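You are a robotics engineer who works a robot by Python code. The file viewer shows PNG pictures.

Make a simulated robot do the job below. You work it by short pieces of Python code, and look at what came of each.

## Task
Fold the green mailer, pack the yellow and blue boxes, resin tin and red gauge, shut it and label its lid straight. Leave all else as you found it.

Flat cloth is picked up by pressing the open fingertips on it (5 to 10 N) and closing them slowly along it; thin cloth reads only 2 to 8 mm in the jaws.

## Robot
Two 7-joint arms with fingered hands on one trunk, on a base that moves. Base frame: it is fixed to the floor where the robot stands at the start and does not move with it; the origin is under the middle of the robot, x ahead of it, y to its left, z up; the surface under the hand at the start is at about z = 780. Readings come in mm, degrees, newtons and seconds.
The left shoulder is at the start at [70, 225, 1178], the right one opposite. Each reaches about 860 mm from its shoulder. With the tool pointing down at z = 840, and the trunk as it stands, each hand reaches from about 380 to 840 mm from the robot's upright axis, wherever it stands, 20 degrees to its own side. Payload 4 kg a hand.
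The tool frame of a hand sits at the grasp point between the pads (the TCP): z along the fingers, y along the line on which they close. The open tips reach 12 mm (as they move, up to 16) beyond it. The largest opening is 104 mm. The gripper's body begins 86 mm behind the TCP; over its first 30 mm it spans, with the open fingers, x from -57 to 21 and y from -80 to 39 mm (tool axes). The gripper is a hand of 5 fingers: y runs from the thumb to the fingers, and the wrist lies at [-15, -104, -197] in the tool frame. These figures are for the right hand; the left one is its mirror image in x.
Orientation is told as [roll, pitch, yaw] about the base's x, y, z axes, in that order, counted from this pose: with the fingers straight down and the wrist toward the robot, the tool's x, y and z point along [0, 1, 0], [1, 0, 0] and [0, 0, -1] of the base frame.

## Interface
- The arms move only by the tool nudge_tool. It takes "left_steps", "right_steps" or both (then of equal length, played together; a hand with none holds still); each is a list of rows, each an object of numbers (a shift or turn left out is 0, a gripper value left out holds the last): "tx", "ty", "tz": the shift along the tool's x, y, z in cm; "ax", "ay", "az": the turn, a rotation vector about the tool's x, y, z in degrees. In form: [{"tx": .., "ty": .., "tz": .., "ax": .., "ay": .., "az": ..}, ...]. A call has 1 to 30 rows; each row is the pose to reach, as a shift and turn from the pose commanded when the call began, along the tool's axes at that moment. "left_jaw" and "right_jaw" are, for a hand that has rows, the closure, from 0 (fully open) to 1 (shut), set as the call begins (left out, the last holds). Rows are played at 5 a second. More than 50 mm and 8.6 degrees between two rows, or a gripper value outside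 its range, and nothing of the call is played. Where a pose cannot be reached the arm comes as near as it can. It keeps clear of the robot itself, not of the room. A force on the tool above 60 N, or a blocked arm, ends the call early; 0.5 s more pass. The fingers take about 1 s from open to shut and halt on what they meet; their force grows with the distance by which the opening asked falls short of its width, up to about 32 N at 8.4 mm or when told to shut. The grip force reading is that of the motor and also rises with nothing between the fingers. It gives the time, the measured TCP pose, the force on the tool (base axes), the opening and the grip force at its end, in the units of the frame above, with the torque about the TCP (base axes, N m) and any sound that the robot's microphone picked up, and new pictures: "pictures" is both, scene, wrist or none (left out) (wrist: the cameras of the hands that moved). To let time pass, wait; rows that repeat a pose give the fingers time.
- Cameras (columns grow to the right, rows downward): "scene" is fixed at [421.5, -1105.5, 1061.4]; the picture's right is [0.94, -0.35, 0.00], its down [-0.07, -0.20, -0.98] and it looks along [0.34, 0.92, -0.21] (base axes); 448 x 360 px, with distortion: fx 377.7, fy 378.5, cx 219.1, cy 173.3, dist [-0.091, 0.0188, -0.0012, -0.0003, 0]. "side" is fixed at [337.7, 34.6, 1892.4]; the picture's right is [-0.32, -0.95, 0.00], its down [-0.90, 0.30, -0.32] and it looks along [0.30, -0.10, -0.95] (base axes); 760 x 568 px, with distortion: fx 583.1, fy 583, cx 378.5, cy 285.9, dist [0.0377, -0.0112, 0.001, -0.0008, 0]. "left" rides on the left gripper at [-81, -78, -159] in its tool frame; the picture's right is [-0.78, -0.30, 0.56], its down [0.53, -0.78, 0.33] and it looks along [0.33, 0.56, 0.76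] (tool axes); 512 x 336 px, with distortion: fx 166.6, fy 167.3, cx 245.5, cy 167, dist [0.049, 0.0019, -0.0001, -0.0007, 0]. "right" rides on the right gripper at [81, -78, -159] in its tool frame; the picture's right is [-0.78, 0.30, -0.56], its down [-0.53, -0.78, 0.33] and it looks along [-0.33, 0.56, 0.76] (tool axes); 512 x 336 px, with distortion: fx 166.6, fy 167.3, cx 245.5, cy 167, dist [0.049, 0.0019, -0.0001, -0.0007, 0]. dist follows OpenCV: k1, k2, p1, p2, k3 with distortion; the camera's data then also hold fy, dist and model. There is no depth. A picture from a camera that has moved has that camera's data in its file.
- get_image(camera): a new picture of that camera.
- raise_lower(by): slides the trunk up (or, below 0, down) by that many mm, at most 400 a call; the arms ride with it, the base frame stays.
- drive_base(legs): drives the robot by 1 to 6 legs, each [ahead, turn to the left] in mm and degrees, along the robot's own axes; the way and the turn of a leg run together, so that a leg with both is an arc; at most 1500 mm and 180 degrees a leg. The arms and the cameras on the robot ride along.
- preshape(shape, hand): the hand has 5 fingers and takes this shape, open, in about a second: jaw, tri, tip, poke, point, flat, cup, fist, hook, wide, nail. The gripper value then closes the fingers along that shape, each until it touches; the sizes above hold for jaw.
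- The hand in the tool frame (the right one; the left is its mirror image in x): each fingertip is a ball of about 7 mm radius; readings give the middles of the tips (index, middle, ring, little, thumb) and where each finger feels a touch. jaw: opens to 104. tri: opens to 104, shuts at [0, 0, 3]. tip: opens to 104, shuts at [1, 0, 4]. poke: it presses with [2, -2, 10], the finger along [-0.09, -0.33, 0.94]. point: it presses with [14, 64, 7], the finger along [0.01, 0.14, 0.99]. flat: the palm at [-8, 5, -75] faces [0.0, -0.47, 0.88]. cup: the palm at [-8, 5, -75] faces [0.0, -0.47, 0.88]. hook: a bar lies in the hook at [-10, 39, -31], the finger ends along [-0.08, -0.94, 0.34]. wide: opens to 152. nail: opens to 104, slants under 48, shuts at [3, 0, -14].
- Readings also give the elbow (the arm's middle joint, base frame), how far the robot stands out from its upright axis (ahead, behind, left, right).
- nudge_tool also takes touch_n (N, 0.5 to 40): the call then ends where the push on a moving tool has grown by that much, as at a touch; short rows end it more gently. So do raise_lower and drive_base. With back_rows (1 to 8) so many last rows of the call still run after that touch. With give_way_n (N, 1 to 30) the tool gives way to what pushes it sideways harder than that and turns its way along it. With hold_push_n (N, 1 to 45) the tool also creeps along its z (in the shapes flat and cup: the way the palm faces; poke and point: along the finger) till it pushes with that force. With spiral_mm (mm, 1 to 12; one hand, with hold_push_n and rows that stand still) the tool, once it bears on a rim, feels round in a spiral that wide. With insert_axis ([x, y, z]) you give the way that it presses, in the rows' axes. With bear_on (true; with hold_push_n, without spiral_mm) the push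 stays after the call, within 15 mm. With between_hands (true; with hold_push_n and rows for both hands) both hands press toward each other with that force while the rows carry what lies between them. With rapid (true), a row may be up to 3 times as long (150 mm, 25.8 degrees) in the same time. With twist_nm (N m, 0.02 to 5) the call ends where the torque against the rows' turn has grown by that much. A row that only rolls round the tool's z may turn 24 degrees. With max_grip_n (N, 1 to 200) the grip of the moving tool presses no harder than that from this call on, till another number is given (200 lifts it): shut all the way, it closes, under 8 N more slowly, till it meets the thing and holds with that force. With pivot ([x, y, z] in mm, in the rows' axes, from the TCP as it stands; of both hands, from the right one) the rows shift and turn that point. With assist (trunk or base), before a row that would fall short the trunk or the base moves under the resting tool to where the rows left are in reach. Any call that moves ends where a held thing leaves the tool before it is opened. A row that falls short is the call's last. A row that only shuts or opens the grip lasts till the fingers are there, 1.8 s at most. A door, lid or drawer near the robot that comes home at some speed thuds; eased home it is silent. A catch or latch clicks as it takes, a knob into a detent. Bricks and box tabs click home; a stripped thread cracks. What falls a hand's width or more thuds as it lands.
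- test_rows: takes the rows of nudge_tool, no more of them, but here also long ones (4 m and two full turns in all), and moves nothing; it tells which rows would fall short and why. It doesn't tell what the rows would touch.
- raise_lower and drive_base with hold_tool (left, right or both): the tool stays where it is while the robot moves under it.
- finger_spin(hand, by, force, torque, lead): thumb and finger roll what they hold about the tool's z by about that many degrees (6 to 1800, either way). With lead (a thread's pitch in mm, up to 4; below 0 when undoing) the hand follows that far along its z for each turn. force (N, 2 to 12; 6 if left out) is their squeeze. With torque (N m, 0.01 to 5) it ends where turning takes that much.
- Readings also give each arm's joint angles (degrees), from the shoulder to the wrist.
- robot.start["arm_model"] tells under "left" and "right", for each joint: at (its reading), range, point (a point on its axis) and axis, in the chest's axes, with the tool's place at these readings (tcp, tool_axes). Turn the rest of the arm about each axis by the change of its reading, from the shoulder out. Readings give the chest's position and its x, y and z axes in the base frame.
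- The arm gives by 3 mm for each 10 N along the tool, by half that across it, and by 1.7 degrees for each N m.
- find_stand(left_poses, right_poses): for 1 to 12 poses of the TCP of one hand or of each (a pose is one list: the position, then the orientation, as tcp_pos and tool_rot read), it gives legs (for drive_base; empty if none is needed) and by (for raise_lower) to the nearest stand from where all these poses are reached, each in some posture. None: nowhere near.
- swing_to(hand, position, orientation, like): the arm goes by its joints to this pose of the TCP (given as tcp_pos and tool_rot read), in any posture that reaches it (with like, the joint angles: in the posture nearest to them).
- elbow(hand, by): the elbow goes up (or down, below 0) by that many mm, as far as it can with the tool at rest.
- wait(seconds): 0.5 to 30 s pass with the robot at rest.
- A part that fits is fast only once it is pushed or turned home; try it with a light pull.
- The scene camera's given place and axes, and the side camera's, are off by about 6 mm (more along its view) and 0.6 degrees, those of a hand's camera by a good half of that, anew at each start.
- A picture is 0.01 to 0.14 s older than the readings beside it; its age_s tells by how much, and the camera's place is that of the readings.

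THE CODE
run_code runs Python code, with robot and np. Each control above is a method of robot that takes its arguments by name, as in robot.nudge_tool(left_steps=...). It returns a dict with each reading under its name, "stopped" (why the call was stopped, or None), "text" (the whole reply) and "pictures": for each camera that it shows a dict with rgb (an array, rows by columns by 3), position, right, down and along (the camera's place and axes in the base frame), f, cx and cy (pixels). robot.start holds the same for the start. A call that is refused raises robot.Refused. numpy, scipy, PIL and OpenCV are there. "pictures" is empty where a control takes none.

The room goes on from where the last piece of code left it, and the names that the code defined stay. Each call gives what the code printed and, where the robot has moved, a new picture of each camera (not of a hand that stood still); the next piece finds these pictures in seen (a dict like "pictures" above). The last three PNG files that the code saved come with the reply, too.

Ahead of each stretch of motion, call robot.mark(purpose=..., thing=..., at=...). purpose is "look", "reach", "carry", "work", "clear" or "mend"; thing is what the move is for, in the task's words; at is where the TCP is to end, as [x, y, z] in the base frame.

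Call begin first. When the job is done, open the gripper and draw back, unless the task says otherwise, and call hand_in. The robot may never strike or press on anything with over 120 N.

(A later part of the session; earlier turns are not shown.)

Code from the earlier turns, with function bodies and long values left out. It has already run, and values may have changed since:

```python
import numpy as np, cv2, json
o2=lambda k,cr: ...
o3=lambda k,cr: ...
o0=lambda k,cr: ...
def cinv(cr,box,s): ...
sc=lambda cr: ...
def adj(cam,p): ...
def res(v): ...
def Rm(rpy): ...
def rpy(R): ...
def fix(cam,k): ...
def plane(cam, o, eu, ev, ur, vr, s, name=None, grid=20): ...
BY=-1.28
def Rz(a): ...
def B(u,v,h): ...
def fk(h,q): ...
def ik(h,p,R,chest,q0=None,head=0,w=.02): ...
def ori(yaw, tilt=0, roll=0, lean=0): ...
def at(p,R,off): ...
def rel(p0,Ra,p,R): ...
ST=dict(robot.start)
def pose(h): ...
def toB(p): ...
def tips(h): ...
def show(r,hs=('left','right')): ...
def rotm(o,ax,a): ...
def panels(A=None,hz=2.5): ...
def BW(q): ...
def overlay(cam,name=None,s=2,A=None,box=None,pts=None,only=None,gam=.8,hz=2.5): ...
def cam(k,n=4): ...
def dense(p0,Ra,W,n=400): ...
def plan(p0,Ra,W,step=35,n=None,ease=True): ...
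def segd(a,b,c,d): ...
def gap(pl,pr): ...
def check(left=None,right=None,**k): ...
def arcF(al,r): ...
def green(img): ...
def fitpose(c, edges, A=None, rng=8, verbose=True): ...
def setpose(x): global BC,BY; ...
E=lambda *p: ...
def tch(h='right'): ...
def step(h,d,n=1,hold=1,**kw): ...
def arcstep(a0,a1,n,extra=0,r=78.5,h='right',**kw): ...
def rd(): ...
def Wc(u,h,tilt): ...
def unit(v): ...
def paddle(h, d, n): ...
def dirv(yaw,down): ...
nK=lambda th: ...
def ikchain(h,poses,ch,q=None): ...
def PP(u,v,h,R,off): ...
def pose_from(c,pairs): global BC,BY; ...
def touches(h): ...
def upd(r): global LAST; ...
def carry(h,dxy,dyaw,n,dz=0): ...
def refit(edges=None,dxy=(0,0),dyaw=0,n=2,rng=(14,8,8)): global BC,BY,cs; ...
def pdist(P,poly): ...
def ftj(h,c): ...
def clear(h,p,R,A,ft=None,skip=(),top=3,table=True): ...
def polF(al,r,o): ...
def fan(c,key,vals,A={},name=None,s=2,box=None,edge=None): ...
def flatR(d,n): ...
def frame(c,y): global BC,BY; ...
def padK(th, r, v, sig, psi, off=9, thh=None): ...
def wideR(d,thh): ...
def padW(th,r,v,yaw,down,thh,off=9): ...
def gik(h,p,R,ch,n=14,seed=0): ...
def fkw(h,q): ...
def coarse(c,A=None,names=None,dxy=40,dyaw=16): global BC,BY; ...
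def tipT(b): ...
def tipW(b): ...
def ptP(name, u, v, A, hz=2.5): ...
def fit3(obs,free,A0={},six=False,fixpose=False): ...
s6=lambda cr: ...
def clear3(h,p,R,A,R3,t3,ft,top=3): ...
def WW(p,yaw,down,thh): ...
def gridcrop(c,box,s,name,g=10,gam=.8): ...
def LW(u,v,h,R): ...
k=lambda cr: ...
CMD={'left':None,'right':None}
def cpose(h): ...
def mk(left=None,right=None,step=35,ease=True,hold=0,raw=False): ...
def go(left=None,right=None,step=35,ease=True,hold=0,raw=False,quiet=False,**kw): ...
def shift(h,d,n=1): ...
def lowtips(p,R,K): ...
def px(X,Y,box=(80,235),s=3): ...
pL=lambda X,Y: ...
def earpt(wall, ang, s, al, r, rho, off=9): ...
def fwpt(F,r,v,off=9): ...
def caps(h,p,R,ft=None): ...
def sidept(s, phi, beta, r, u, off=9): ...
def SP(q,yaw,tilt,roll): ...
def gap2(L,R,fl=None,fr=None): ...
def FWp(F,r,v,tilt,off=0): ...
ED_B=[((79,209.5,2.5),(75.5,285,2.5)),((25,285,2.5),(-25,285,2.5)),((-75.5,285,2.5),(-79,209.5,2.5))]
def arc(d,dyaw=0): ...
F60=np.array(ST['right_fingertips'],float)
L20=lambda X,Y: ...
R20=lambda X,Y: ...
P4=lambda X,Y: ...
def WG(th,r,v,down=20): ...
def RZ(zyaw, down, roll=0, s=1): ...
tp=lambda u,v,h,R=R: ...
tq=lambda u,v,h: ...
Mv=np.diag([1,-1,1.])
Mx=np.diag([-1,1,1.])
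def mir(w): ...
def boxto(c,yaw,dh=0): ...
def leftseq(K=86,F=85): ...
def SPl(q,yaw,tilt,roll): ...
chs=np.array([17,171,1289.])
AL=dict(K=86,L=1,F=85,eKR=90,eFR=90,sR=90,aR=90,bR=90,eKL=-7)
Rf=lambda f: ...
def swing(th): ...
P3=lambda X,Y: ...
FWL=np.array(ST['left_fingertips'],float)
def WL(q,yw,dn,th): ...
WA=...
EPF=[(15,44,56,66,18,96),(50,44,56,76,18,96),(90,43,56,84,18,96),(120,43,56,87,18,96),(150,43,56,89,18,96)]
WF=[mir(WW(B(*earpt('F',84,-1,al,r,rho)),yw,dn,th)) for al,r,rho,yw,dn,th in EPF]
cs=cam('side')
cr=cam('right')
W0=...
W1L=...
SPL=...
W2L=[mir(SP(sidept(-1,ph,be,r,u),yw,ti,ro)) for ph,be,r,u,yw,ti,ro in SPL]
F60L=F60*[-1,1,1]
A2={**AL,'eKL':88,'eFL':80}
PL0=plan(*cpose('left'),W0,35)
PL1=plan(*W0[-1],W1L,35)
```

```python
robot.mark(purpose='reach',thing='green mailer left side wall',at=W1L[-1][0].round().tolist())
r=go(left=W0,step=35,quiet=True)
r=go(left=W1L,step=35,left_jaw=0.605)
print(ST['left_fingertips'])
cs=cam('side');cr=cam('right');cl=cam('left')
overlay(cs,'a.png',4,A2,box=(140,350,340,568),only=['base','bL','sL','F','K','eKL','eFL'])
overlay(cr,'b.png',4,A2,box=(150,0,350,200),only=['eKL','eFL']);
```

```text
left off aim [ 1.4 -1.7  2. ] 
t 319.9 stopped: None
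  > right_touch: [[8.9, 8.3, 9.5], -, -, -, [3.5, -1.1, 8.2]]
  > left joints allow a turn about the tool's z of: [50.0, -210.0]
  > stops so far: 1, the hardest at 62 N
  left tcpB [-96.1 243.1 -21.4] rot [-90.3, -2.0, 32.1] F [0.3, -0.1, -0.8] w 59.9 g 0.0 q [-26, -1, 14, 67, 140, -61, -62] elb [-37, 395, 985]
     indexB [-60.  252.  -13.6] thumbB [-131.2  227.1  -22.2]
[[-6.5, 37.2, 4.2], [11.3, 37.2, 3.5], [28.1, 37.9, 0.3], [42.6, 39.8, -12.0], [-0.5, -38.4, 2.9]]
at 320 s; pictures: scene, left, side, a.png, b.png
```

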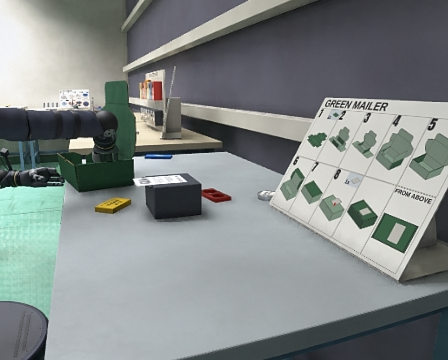

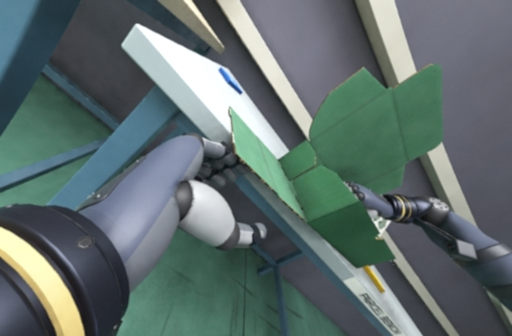

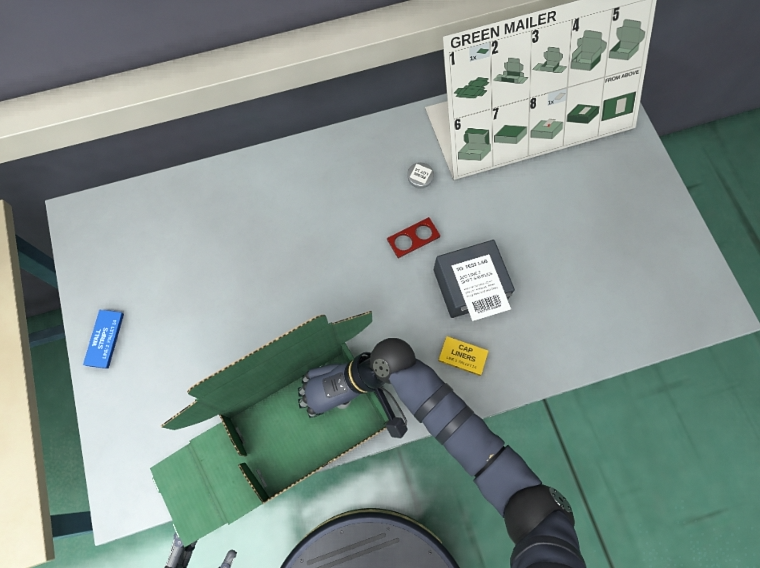

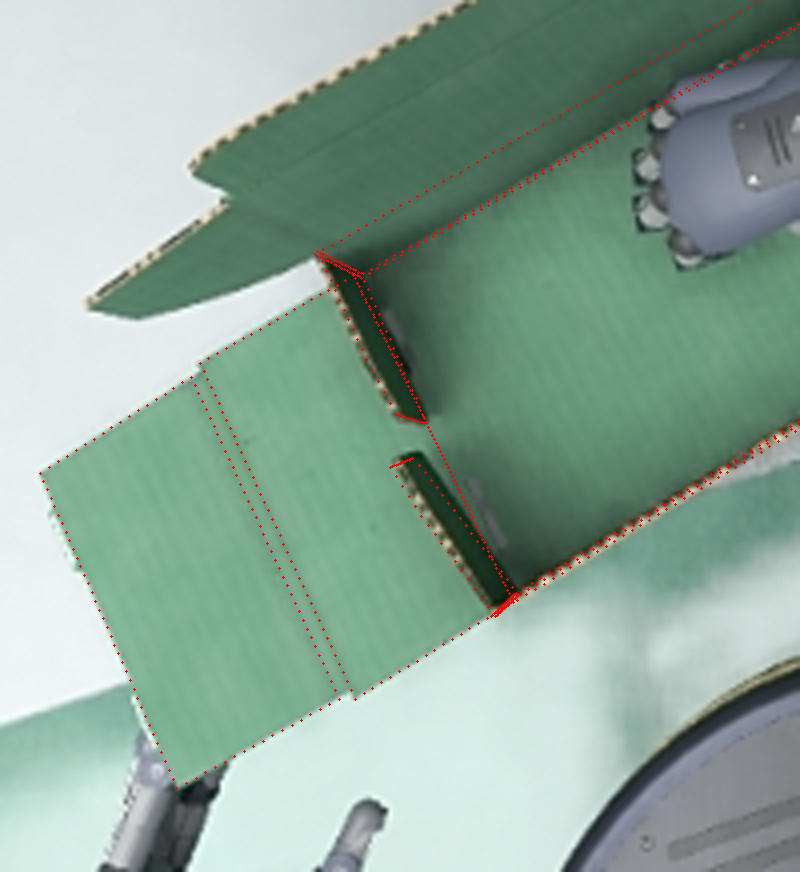

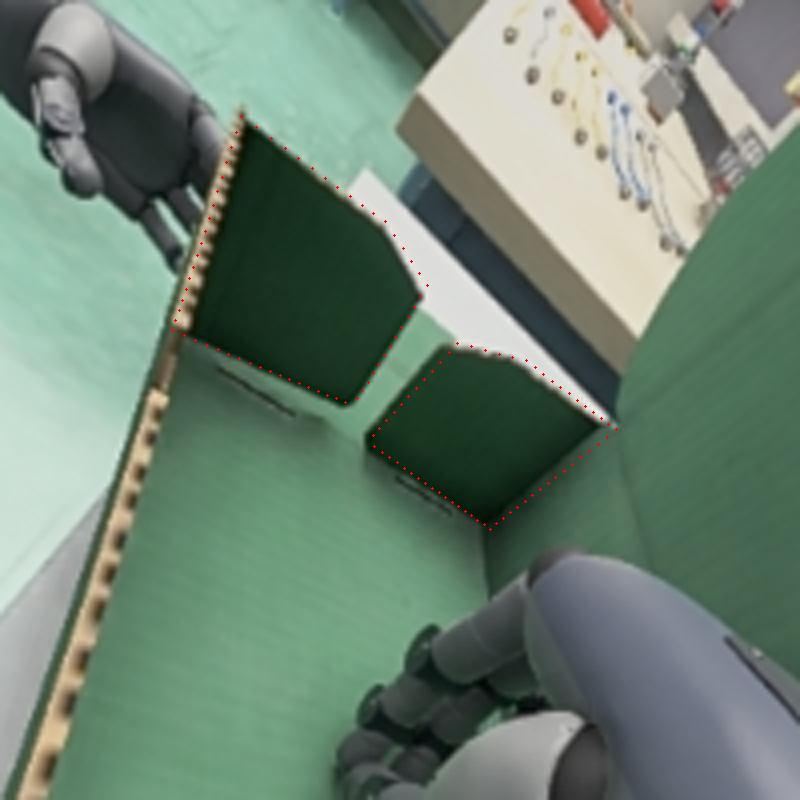

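```python
A2.update(eFL=82,K=88,L=2)
overlay(cs,'a.png',4,A2,box=(140,290,400,470),only=['K','L','wL','T','wR'])
overlay(cl,'b.png',4,A2,box=(250,50,460,220),only=['K','L','wL','T','wR'])
overlay(cr,'c.png',3,A2,box=(230,0,512,200),only=['K','L','wL','T','wR']);
```

```text
at 320 s; pictures: a.png, b.png, c.png
```

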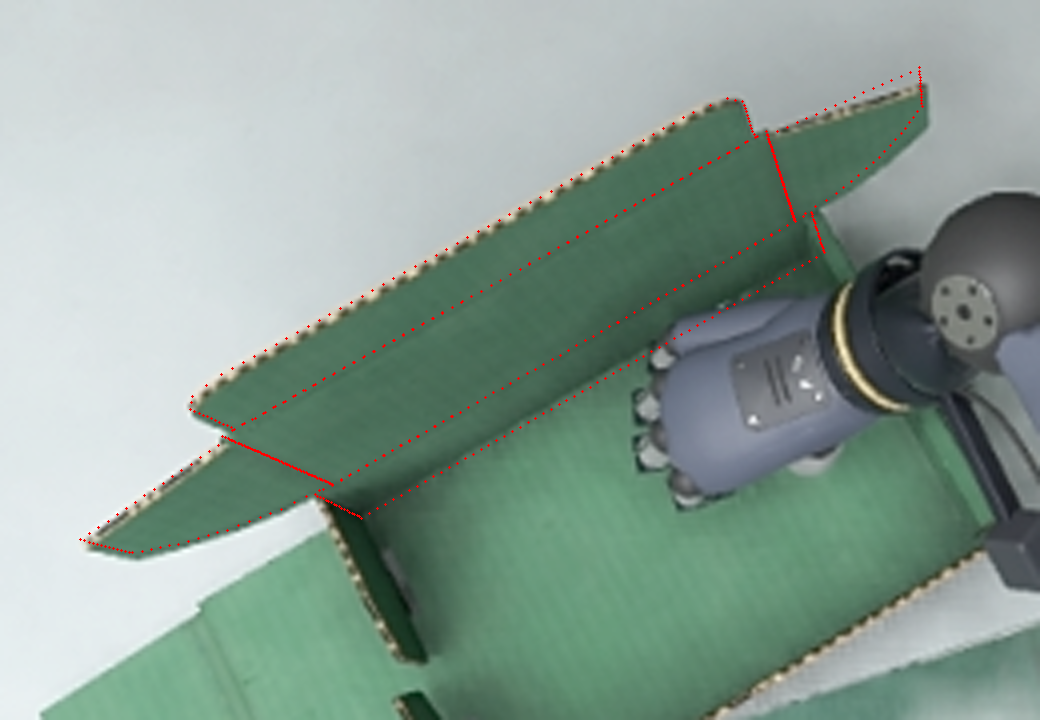

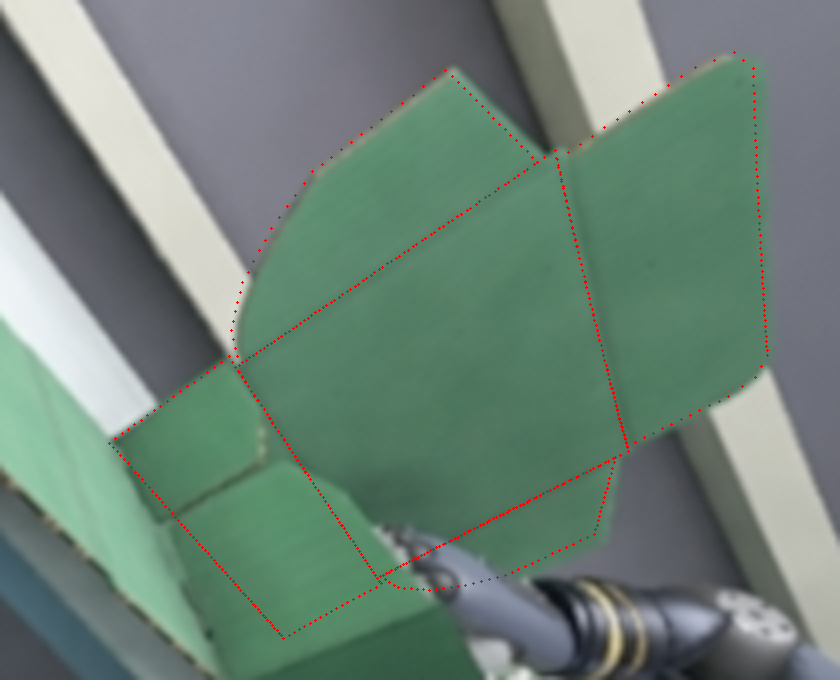

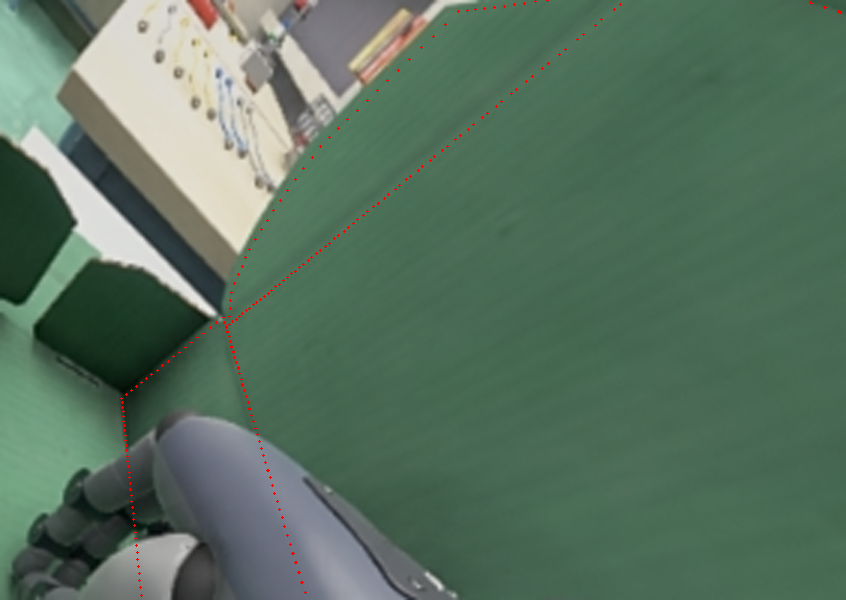

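```python
F60L=np.array(ST['left_fingertips'],float);IXL=F60L[0]
def SPL_(q,yaw,tilt,roll):
    R=Rz(BY)@Mv@Rz(-BY)@ori(yaw,tilt,roll)@Mx;return (at(B(*q),R,IXL),R)
W2L=[SPL_(sidept(1,ph,be,r,u),yw,ti,ro) for ph,be,r,u,yw,ti,ro in SPL]
robot.mark(purpose='work',thing='green mailer left side wall',at=W2L[5][0].round().tolist())
r=go(left=W2L[:6],step=24)
print(touches('left'),ST['right_force'])
cs=cam('side');cr=cam('right');cl=cam('left')
A3={**A2,'sL':90,'aL':12,'bL':12,'eKL':90,'eFL':90}
overlay(cs,'a.png',4,A3,box=(140,350,340,568),only=['base','bL','sL','F','K'])
overlay(cr,'b.png',4,A3,box=(150,0,350,200),only=['eKL','eFL','sL','bL']);
```

```text
left off aim [-1.  -0.5 -1.3] 
t 324.6 stopped: None
  > left_touch: [[-10.6, 40.0, 11.7], [8.9, 35.8, 12.4], -, -, -]
  > right_touch: [[9.4, 7.5, 9.9], -, -, -, [3.1, -2.6, 8.4]]
  > left joints allow a turn about the tool's z of: [110.0, -60.0]
  > stops so far: 1, the hardest at 62 N
  left tcpB [-12.6 132.7 109. ] rot [-0.2, -57.0, -78.0] F [-1.5, 0.6, 0.2] w 60.3 g 0.1 q [0, 17, -5, 83, 113, -76, -99] elb [106, 492, 973]
     indexB [-19.1 108.9 137.9] thumbB [-13.2 151.2  75.2]
[(0, [-23.2, 101.1, 136.2]), (1, [-3.7, 102.8, 132.3])] [0.6, 0.9, 18.0]
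at 325 s; pictures: scene, left, side, a.png, b.png
```

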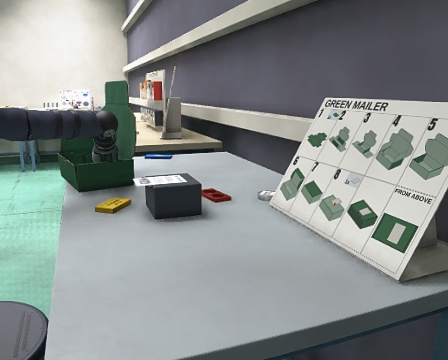

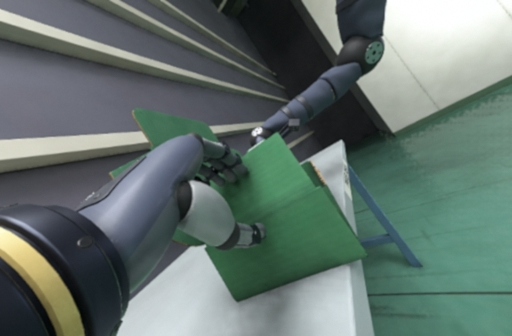

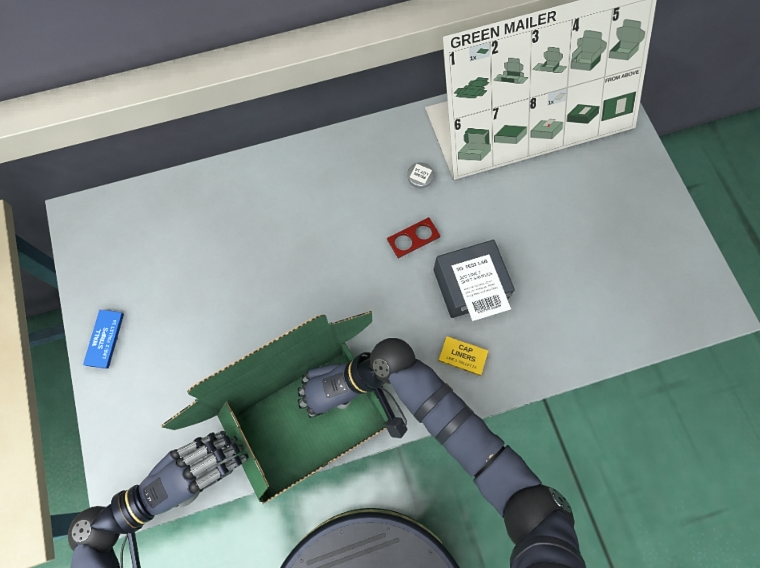

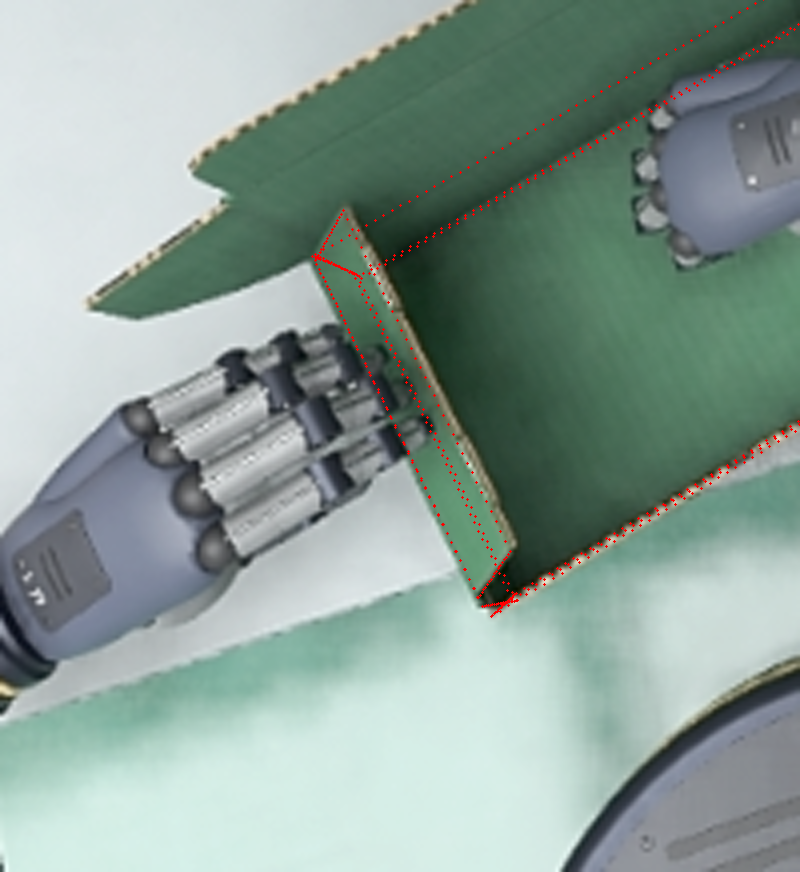

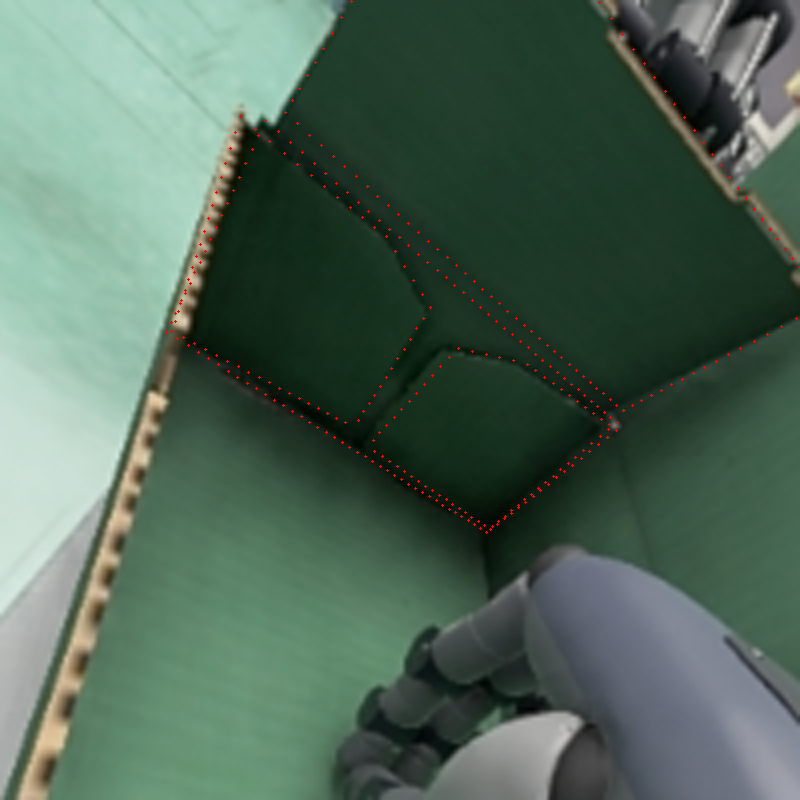

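```python
def rollpose(be,r,u,tv=137.5):
    q=sidept(1,90,be,r,u)
    best=None
    for ti in np.arange(70,-5,-.5):
        w=SPL_(q,90,ti,0)
        if toB(w[0]+w[1]@F60L[4])[1]>=tv: best=(ti,w)
    return q
for be,r in((50,55),(62,54),(72,53),(82,52),(92,52),(104,54),(116,57)):
    q=sidept(1,90,be,r,-12)
    print(be,q.round(1),[(ti,toB(SPL_(q,90,ti,0)[0]+SPL_(q,90,ti,0)[1]@F60L[4])[1:].round(0).tolist()) for ti in (55,48,42,36,30,24,18,12,6)])
```

```text
50 [-12.   87.1 126.4] [(55, [132.0, 65.0]), (48, [139.0, 71.0]), (42, [144.0, 77.0]), (36, [149.0, 83.0]), (30, [153.0, 90.0]), (24, [157.0, 97.0]), (18, [159.0, 104.0]), (12, [161.0, 112.0]), (6, [162.0, 120.0])]
62 [-12.   79.5 117.2] [(55, [124.0, 56.0]), (48, [131.0, 62.0]), (42, [137.0, 68.0]), (36, [141.0, 74.0]), (30, [146.0, 81.0]), (24, [149.0, 88.0]), (18, [152.0, 95.0]), (12, [154.0, 103.0]), (6, [155.0, 111.0])]
72 [-12.   74.8 108.5] [(55, [119.0, 47.0]), (48, [126.0, 53.0]), (42, [132.0, 59.0]), (36, [137.0, 65.0]), (30, [141.0, 72.0]), (24, [144.0, 79.0]), (18, [147.0, 86.0]), (12, [149.0, 94.0]), (6, [150.0, 102.0])]
82 [-12.   71.8  99.4] [(55, [116.0, 38.0]), (48, [123.0, 44.0]), (42, [129.0, 50.0]), (36, [134.0, 56.0]), (30, [138.0, 63.0]), (24, [141.0, 70.0]), (18, [144.0, 77.0]), (12, [146.0, 85.0]), (6, [147.0, 93.0])]
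92 [-12.   69.4  90.1] [(55, [114.0, 29.0]), (48, [121.0, 35.0]), (42, [126.0, 40.0]), (36, [131.0, 47.0]), (30, [136.0, 53.0]), (24, [139.0, 61.0]), (18, [142.0, 68.0]), (12, [144.0, 76.0]), (6, [145.0, 83.0])]
104 [-12.   66.7  78.1] [(55, [111.0, 17.0]), (48, [118.0, 23.0]), (42, [124.0, 28.0]), (36, [129.0, 35.0]), (30, [133.0, 41.0]), (24, [136.0, 49.0]), (18, [139.0, 56.0]), (12, [141.0, 64.0]), (6, [142.0, 72.0])]
116 [-12.   65.7  65. ] [(55, [110.0, 4.0]), (48, [117.0, 10.0]), (42, [123.0, 15.0]), (36, [128.0, 22.0]), (30, [132.0, 28.0]), (24, [135.0, 35.0]), (18, [138.0, 43.0]), (12, [140.0, 51.0]), (6, [141.0, 58.0])]
at 325 s; pictures: none, as the robot has not moved
```

```python
RP_=[(50,55,-15,48),(72,53,-13,36),(92,52,-12,27),(104,54,-11,20),(116,57,-10,15)]
W3L=[SPL_(sidept(1,90,be,r,u),90,ti,0) for be,r,u,ti in RP_]
robot.mark(purpose='work',thing='green mailer left inner wall',at=W3L[-1][0].round().tolist())
r=go(left=W3L[:3],step=16,quiet=True);print(touches('left'),ST['left_force'])
if np.linalg.norm(ST['left_force'])<12:
    r=go(left=W3L[3:],step=6,ease=False,touch_n=16)
print(touches('left'),ST['right_force'])
cs=cam('side');cr=cam('right');cl=cam('left')
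A3={**A2,'sL':90,'aL':58,'bL':58,'eKL':90,'eFL':90}
overlay(cs,'a.png',4,A3,box=(140,350,340,568),only=['base','bL','sL','F','K'])
overlay(cr,'b.png',4,A3,box=(150,0,350,200),only=['sL','bL'])
overlay(cl,'c.png',3,A3,box=(150,60,450,320),only=[]);
```

```text
[(1, [5.0, 65.1, 84.1])] [-0.4, 0.1, 1.7]
left off aim [1.2 1.4 0.8] 
t 328.3 stopped: None
  > left_touch: [-, [12.0, 36.1, 12.2], -, -, -]
  > right_touch: [[9.1, 8.2, 9.2], [-6.9, 6.4, 10.8], -, -, [2.8, -2.1, 7.9]]
  > left joints allow a turn about the tool's z of: [170.0, -80.0]
  > stops so far: 1, the hardest at 62 N
  left tcpB [ -2.  103.8  60.3] rot [0.0, -15.1, -78.1] F [-0.5, -0.1, 2.1] w 60.6 g 0.0 q [10, 24, -27, 97, 68, -64, -59] elb [161, 521, 991]
     indexB [-8.5 66.8 65.9] thumbB [ -2.6 140.1  47.5]
[(1, [10.0, 65.8, 57.9])] [-0.5, 0.6, 18.0]
at 328 s; pictures: scene, left, side, a.png, b.png, c.png
```

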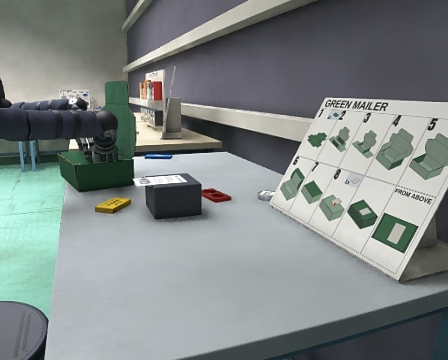

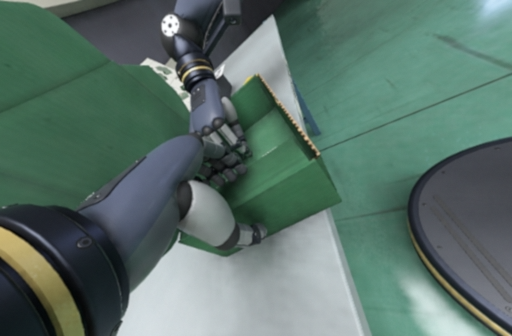

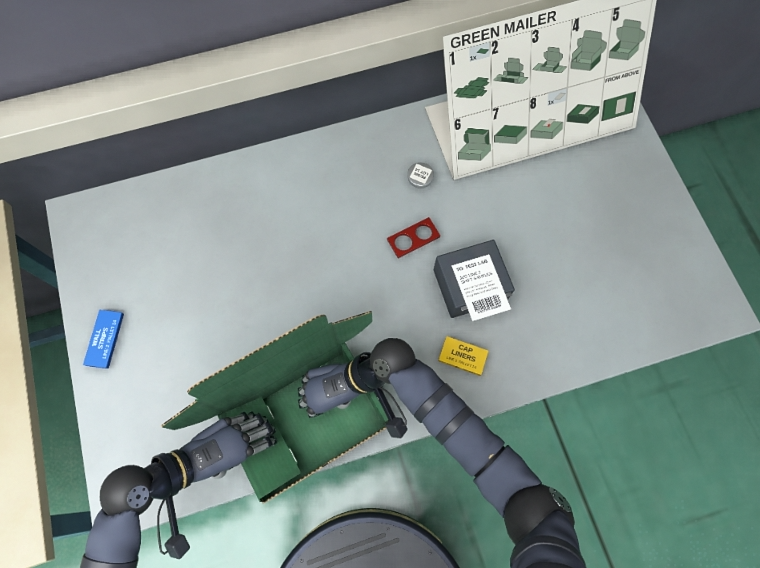

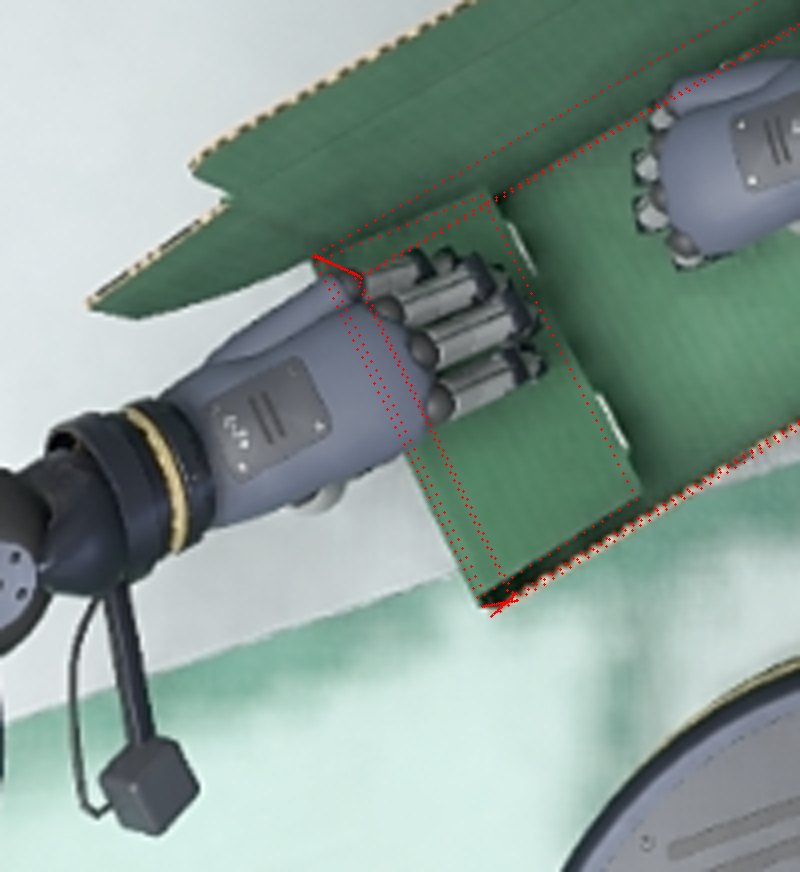

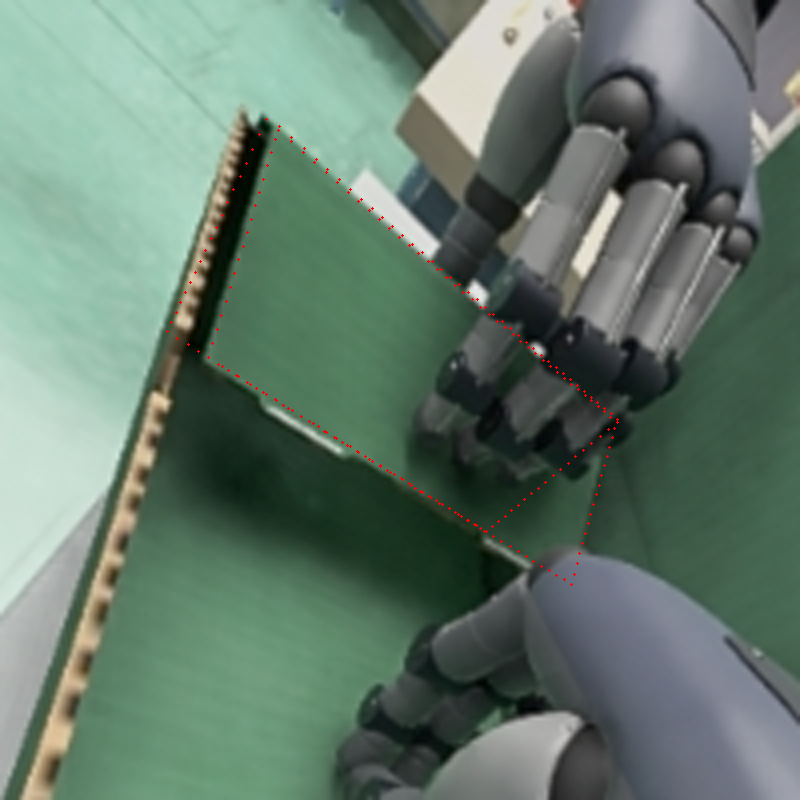

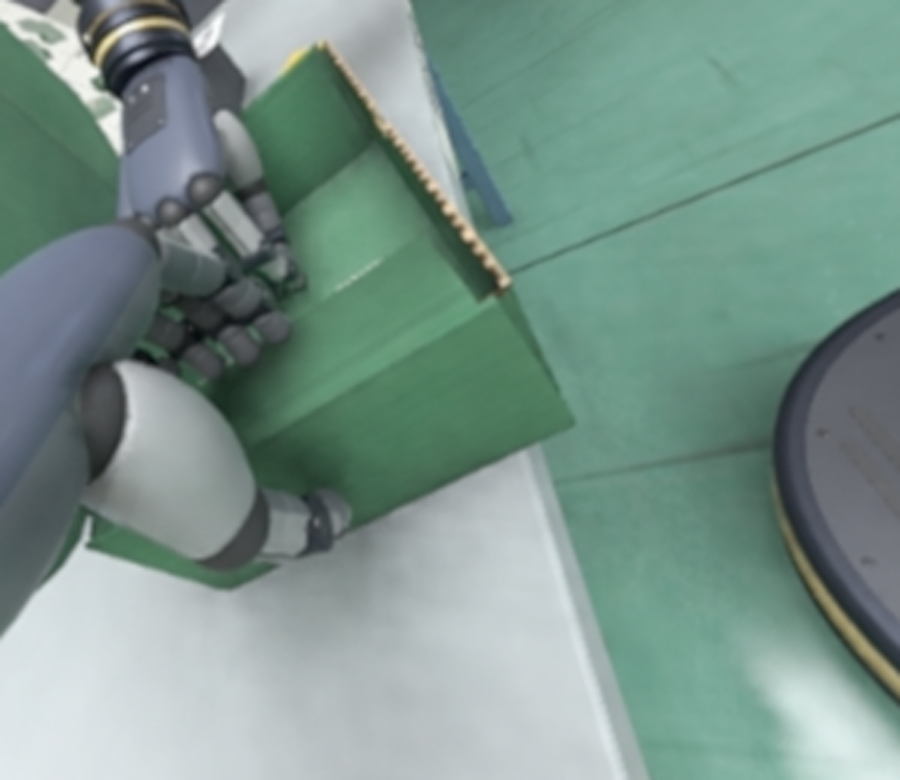

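```python
def LO(t): return ori(-90,t)
robot.mark(purpose='work',thing='green mailer left inner wall',at=B(-5,123,31).round().tolist())
r=go(left=[(B(-3,109,55),LO(12)),(B(-3,111,48),LO(8))],raw=True,left_jaw=0.69,quiet=True);print(touches('left'),ST['left_force'])
if np.linalg.norm(ST['left_force'])<12:
    r=go(left=[(B(-4,116,43),LO(5)),(B(-4,117.5,38),LO(3))],raw=True,left_jaw=0.80);print(touches('left'),ST['left_force'])
cs=cam('side');cr=cam('right');cl=cam('left')
A3={**A2,'sL':90,'aL':75,'bL':85,'eKL':90,'eFL':90}
overlay(cr,'b.png',4,A3,box=(150,0,350,200),only=['sL','bL'])
overlay(cl,'c.png',3,A3,box=(150,60,450,320),only=[]);
```

```text
[(0, [-10.4, 80.1, 42.4]), (1, [7.4, 80.7, 41.1]), (2, [24.5, 83.5, 45.0])] [0.9, -2.2, 1.8]
left off aim [ 1.  -3.1  3.7] 
t 330.2 stopped: stopped in row 2 (left hand): the held thing left the tool; the commanded pose is now the measured one
  > left_touch: [[-6.2, 20.2, 6.0], [11.8, 21.1, 6.4], -, -, [-1.1, -15.5, 3.4]]
  > right_touch: [-, -, -, -, [4.0, -1.1, 5.8]]
  > left joints allow a turn about the tool's z of: [160.0, -80.0]
  > stops so far: 1, the hardest at 62 N
  > stopped in row 2 (left hand): the held thing left the tool; the commanded pose is now the measured one
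  left tcpB [ -3.6 114.3  41.7] rot [-0.1, -4.5, -78.3] F [0.7, -0.9, 0.6] w 36.6 g 7.2 q [13, 24, -32, 98, 58, -68, -50] elb [174, 521, 996]
     indexB [-8.6 88.5 39.5] thumbB [ -5.1 136.   37.8]
[(0, [-9.9, 93.7, 37.3]), (1, [8.1, 92.7, 37.0]), (4, [-4.7, 129.5, 37.1])] [0.7, -0.9, 0.6]
at 330 s; pictures: scene, left, side, b.png, c.png
```

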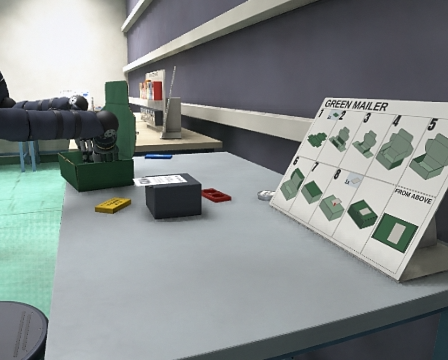

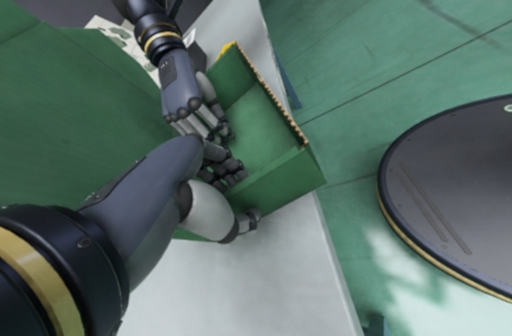

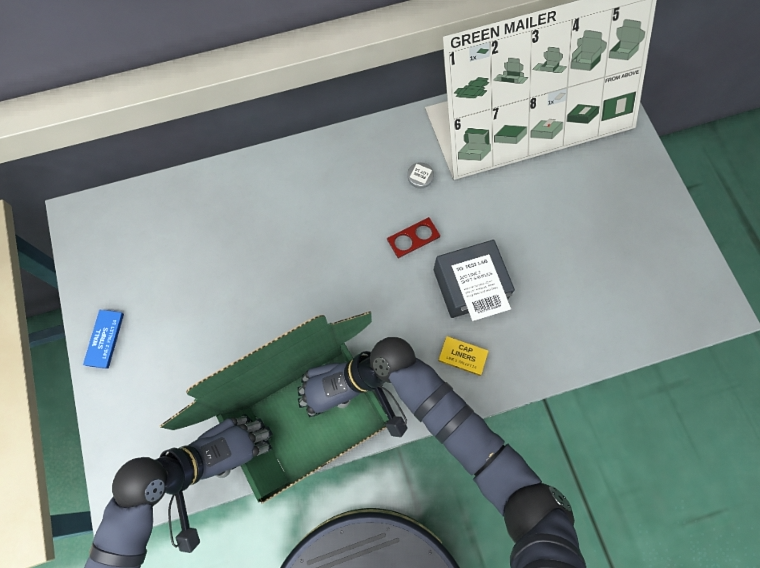

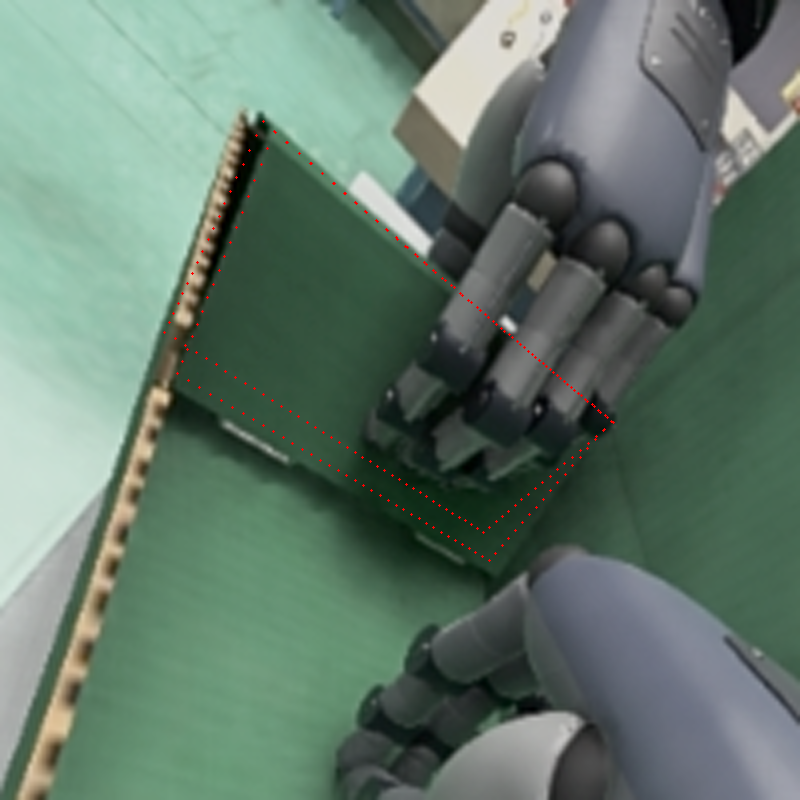

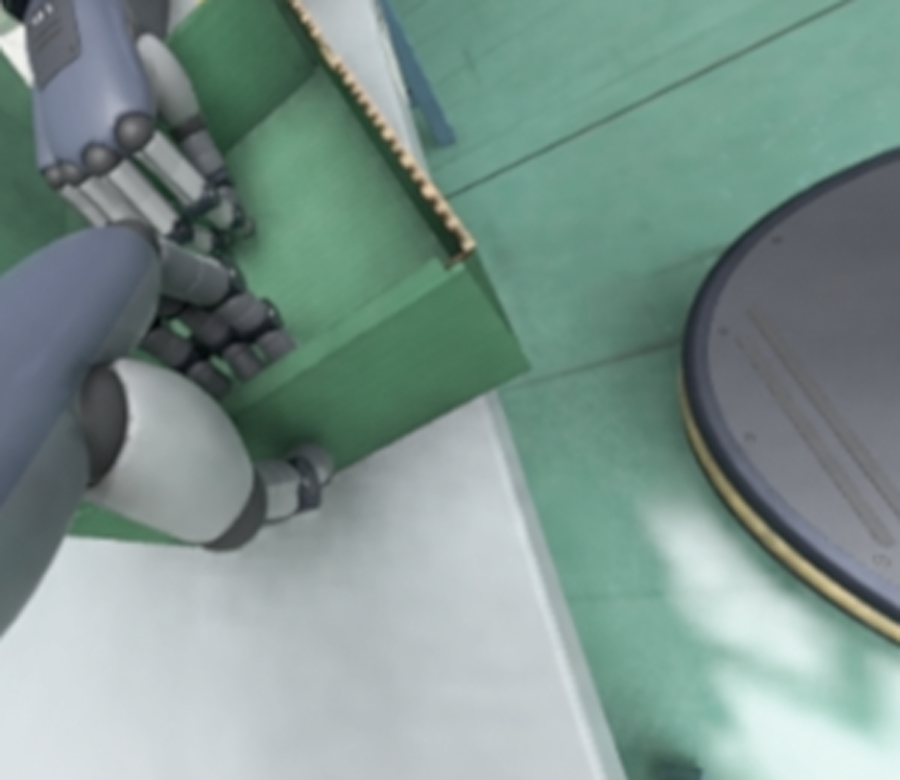

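```python
CMD['left']=CMD['right']=None
print(ST['right_force'])
r=go(left=[(B(-4.5,119,38),LO(2.5)),(B(-5,123,34),LO(0))]+[(B(-5,124,31),LO(0))]*4,raw=True,left_jaw=1);print(touches('left'),ST['left_force'],ST['right_force'])
cs=cam('side');cr=cam('right');cl=cam('left')
A3={**A2,'sL':90,'aL':80,'bL':100,'eKL':90,'eFL':90}
overlay(cr,'b.png',4,A3,box=(150,0,350,200),only=['sL','bL'],gam=.6)
overlay(cl,'c.png',3,A3,box=(150,60,450,320),only=['sL','aL']);
```

```text
[-0.1, 0.0, 4.0]
left off aim [ 1.3 -0.9  4.5] CMD kept
t 331.9 stopped: None
  > left_touch: [[-4.7, 16.1, 4.7], [11.1, 16.8, 4.3], [28.8, 14.6, 1.0], -, [-0.3, -7.9, 1.9]]
  > right_touch: [-, -, -, -, [3.7, -13.3, 11.2]]
  > left joints allow a turn about the tool's z of: [160.0, -80.0]
  > stops so far: 1, the hardest at 62 N
  left tcpB [ -4.  122.8  35.5] rot [0.2, -0.6, -78.1] F [2.5, -2.0, 8.8] w 26.8 g 20.9 q [14, 24, -33, 98, 55, -70, -48] elb [179, 520, 997]
     indexB [ -9.4 101.9  32.3] thumbB [ -4.4 135.1  33.7]
[(0, [-8.6, 106.7, 31.0]), (1, [7.2, 106.0, 31.4]), (2, [24.9, 108.3, 34.8]), (4, [-4.3, 130.7, 33.5])] [2.5, -2.0, 8.8] [-0.6, 4.5, 8.8]
at 332 s; pictures: scene, right, left, side, b.png, c.png
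```

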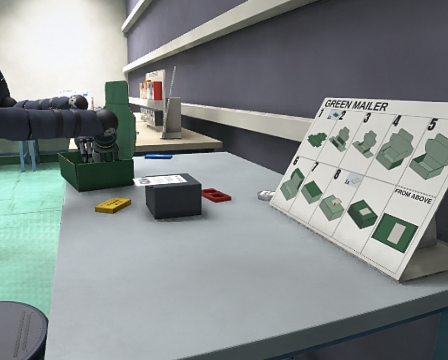

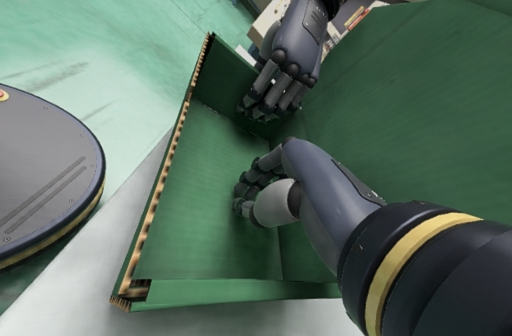

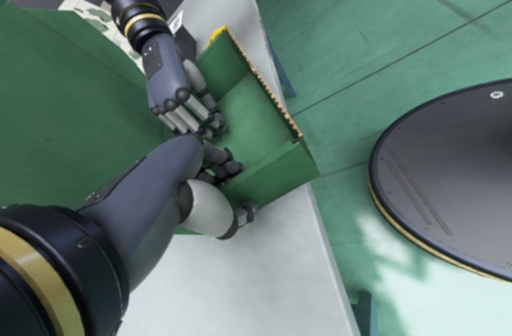

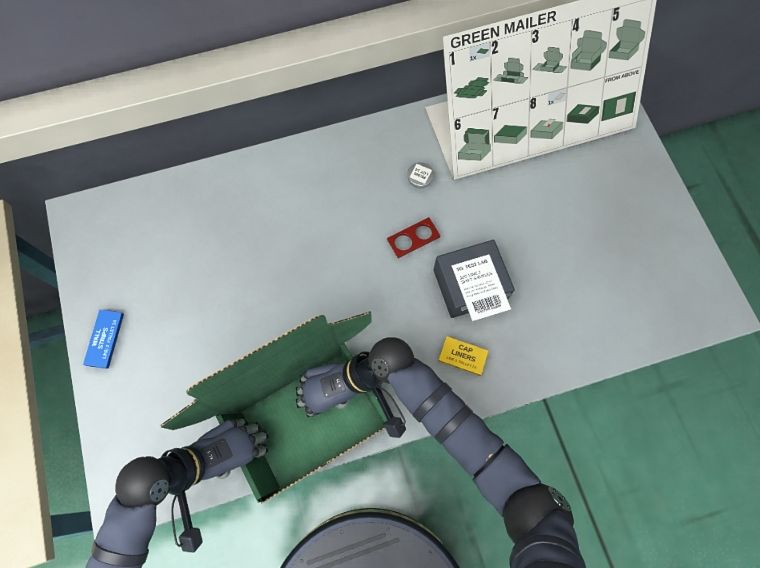

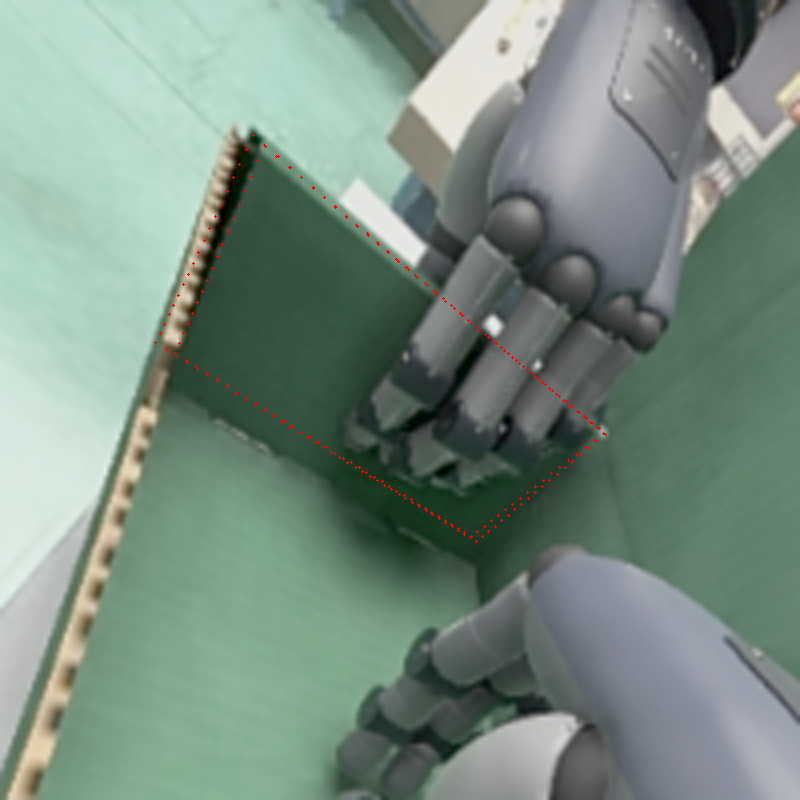

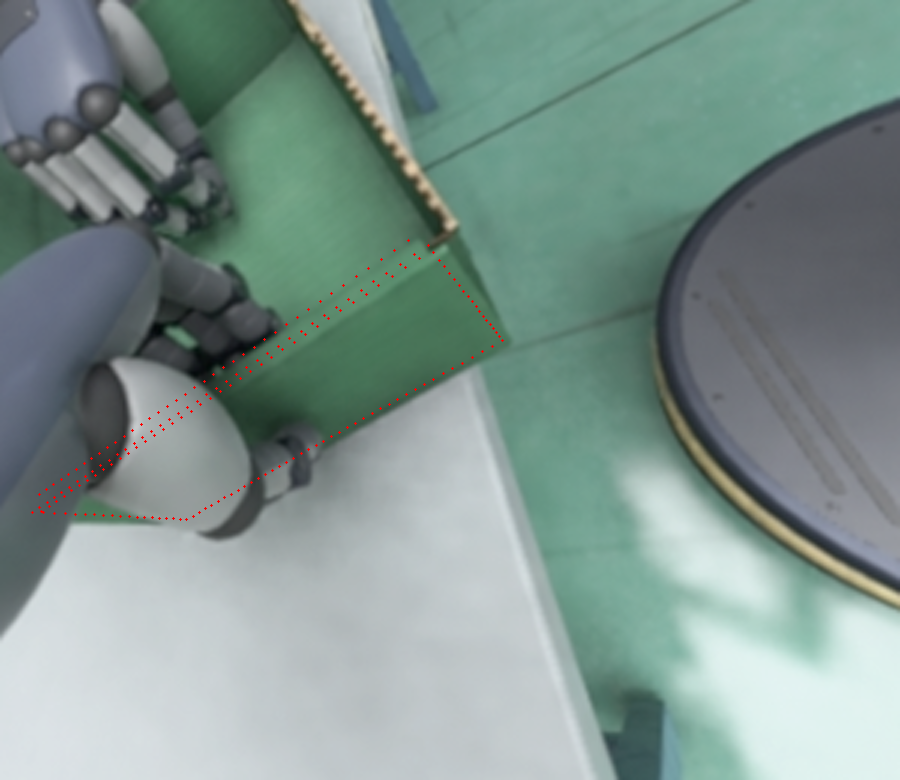

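```python
print(LAST['text'])
r=go(left=[(B(-4.5,124.5,35),LO(0)),(B(-4.5,125,37),LO(0))]+[(B(-4.5,125.5,37.5),LO(0))]*3,raw=True,left_jaw=1);print(touches('left'),ST['left_force'],ST['right_force'])
cs=cam('side');cr=cam('right');cl=cam('left')
overlay(cr,'b.png',5,A3,box=(170,20,330,160),only=[],gam=.5)
overlay(cl,'c.png',5,A3,box=(200,100,350,250),only=[]);
```

```text
t: 331.9
left_tcp_pos: [449.7, 250.6, 815.5]
left_tool_rot: [0.2, -0.6, -78.1]
left_force: [2.5, -2.0, 8.8]
left_mean force: [2.93, -2.75, 9.27]
left_wrist_torque: [-0.13, -0.05, -0.05]
left_grip_width: 26.8
left_grasp_force: 20.9
left_shape: wide
left_fingertips: [[-5.5, 20.9, 3.4], [10.8, 21.1, 3.0], [28.1, 20.8, -1.0], [41.6, 19.2, -11.5], [-0.4, -12.3, 1.7]]
left_touch: [[-4.7, 16.1, 4.7], [11.1, 16.8, 4.3], [28.8, 14.6, 1.0], -, [-0.3, -7.9, 1.9]]
left_joint angles: [14.0, 24.2, -33.3, 98.0, 54.9, -69.5, -47.9]
left_elbow: [179.0, 519.8, 996.7]
right_tcp_pos: [494.9, 99.3, 797.0]
right_tool_rot: [-0.5, -9.5, 88.0]
right_force: [-0.6, 4.5, 8.8]
right_mean force: [-0.01, 3.39, 8.44]
right_wrist_torque: [-0.03, 0.04, -0.03]
right_grip_width: 4.6
right_grasp_force: 0.1
right_shape: wide
right_fingertips: [[6.5, 8.7, 4.4], [-10.8, 9.2, 4.6], [-28.4, 10.2, 1.3], [-42.8, 12.1, -11.7], [0.0, -10.7, 2.7]]
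right_touch: [-, -, -, -, [3.7, -13.3, 11.2]]
right_joint angles: [21.6, 20.5, -32.3, 78.6, 71.7, -68.9, -72.5]
right_elbow: [220.4, -160.3, 1006.2]
left joints allow a turn about the tool's z of: [160.0, -80.0]
trunk travel left (down, up): [-783.0, 157.0]
robot x, y, heading: [17.6, 170.0, 0.3]
stands out: [538.0, 270.0, 427.0, 408.0]
chest position: [18.8, 171.9, 1288.6]
chest axes: [[1.0, 0.0007, 0.0012], [-0.0007, 1.0, -0.0002], [-0.0012, 0.0002, 1.0]]
stops so far: 1, the hardest at 62 N
left off aim [-0.7  0.3 -1.5] 
t 333.4 stopped: None
  > left_touch: [[-7.0, 8.1, 3.4], [10.9, 8.5, 2.1], -, -, [-1.8, -1.6, 0.3]]
  > right_touch: [-, -, -, -, [4.4, -16.5, 12.8]]
  > left joints allow a turn about the tool's z of: [160.0, -90.0]
  > stops so far: 1, the hardest at 62 N
  left tcpB [ -5.2 125.9  36. ] rot [0.0, -0.1, -78.1] F [-0.8, 1.9, -0.4] w 14.5 g 31.7 q [14, 25, -33, 98, 55, -70, -48] elb [178, 527, 995]
     indexB [-12.7 114.2  32.8] thumbB [ -7.6 131.5  36. ]
[(0, [-12.1, 117.8, 32.6]), (1, [5.8, 117.4, 33.9]), (4, [-7.0, 127.5, 35.7])] [-0.8, 1.9, -0.4] [-1.2, 1.6, 11.1]
at 333 s; pictures: scene, left, side, b.png, c.png
```

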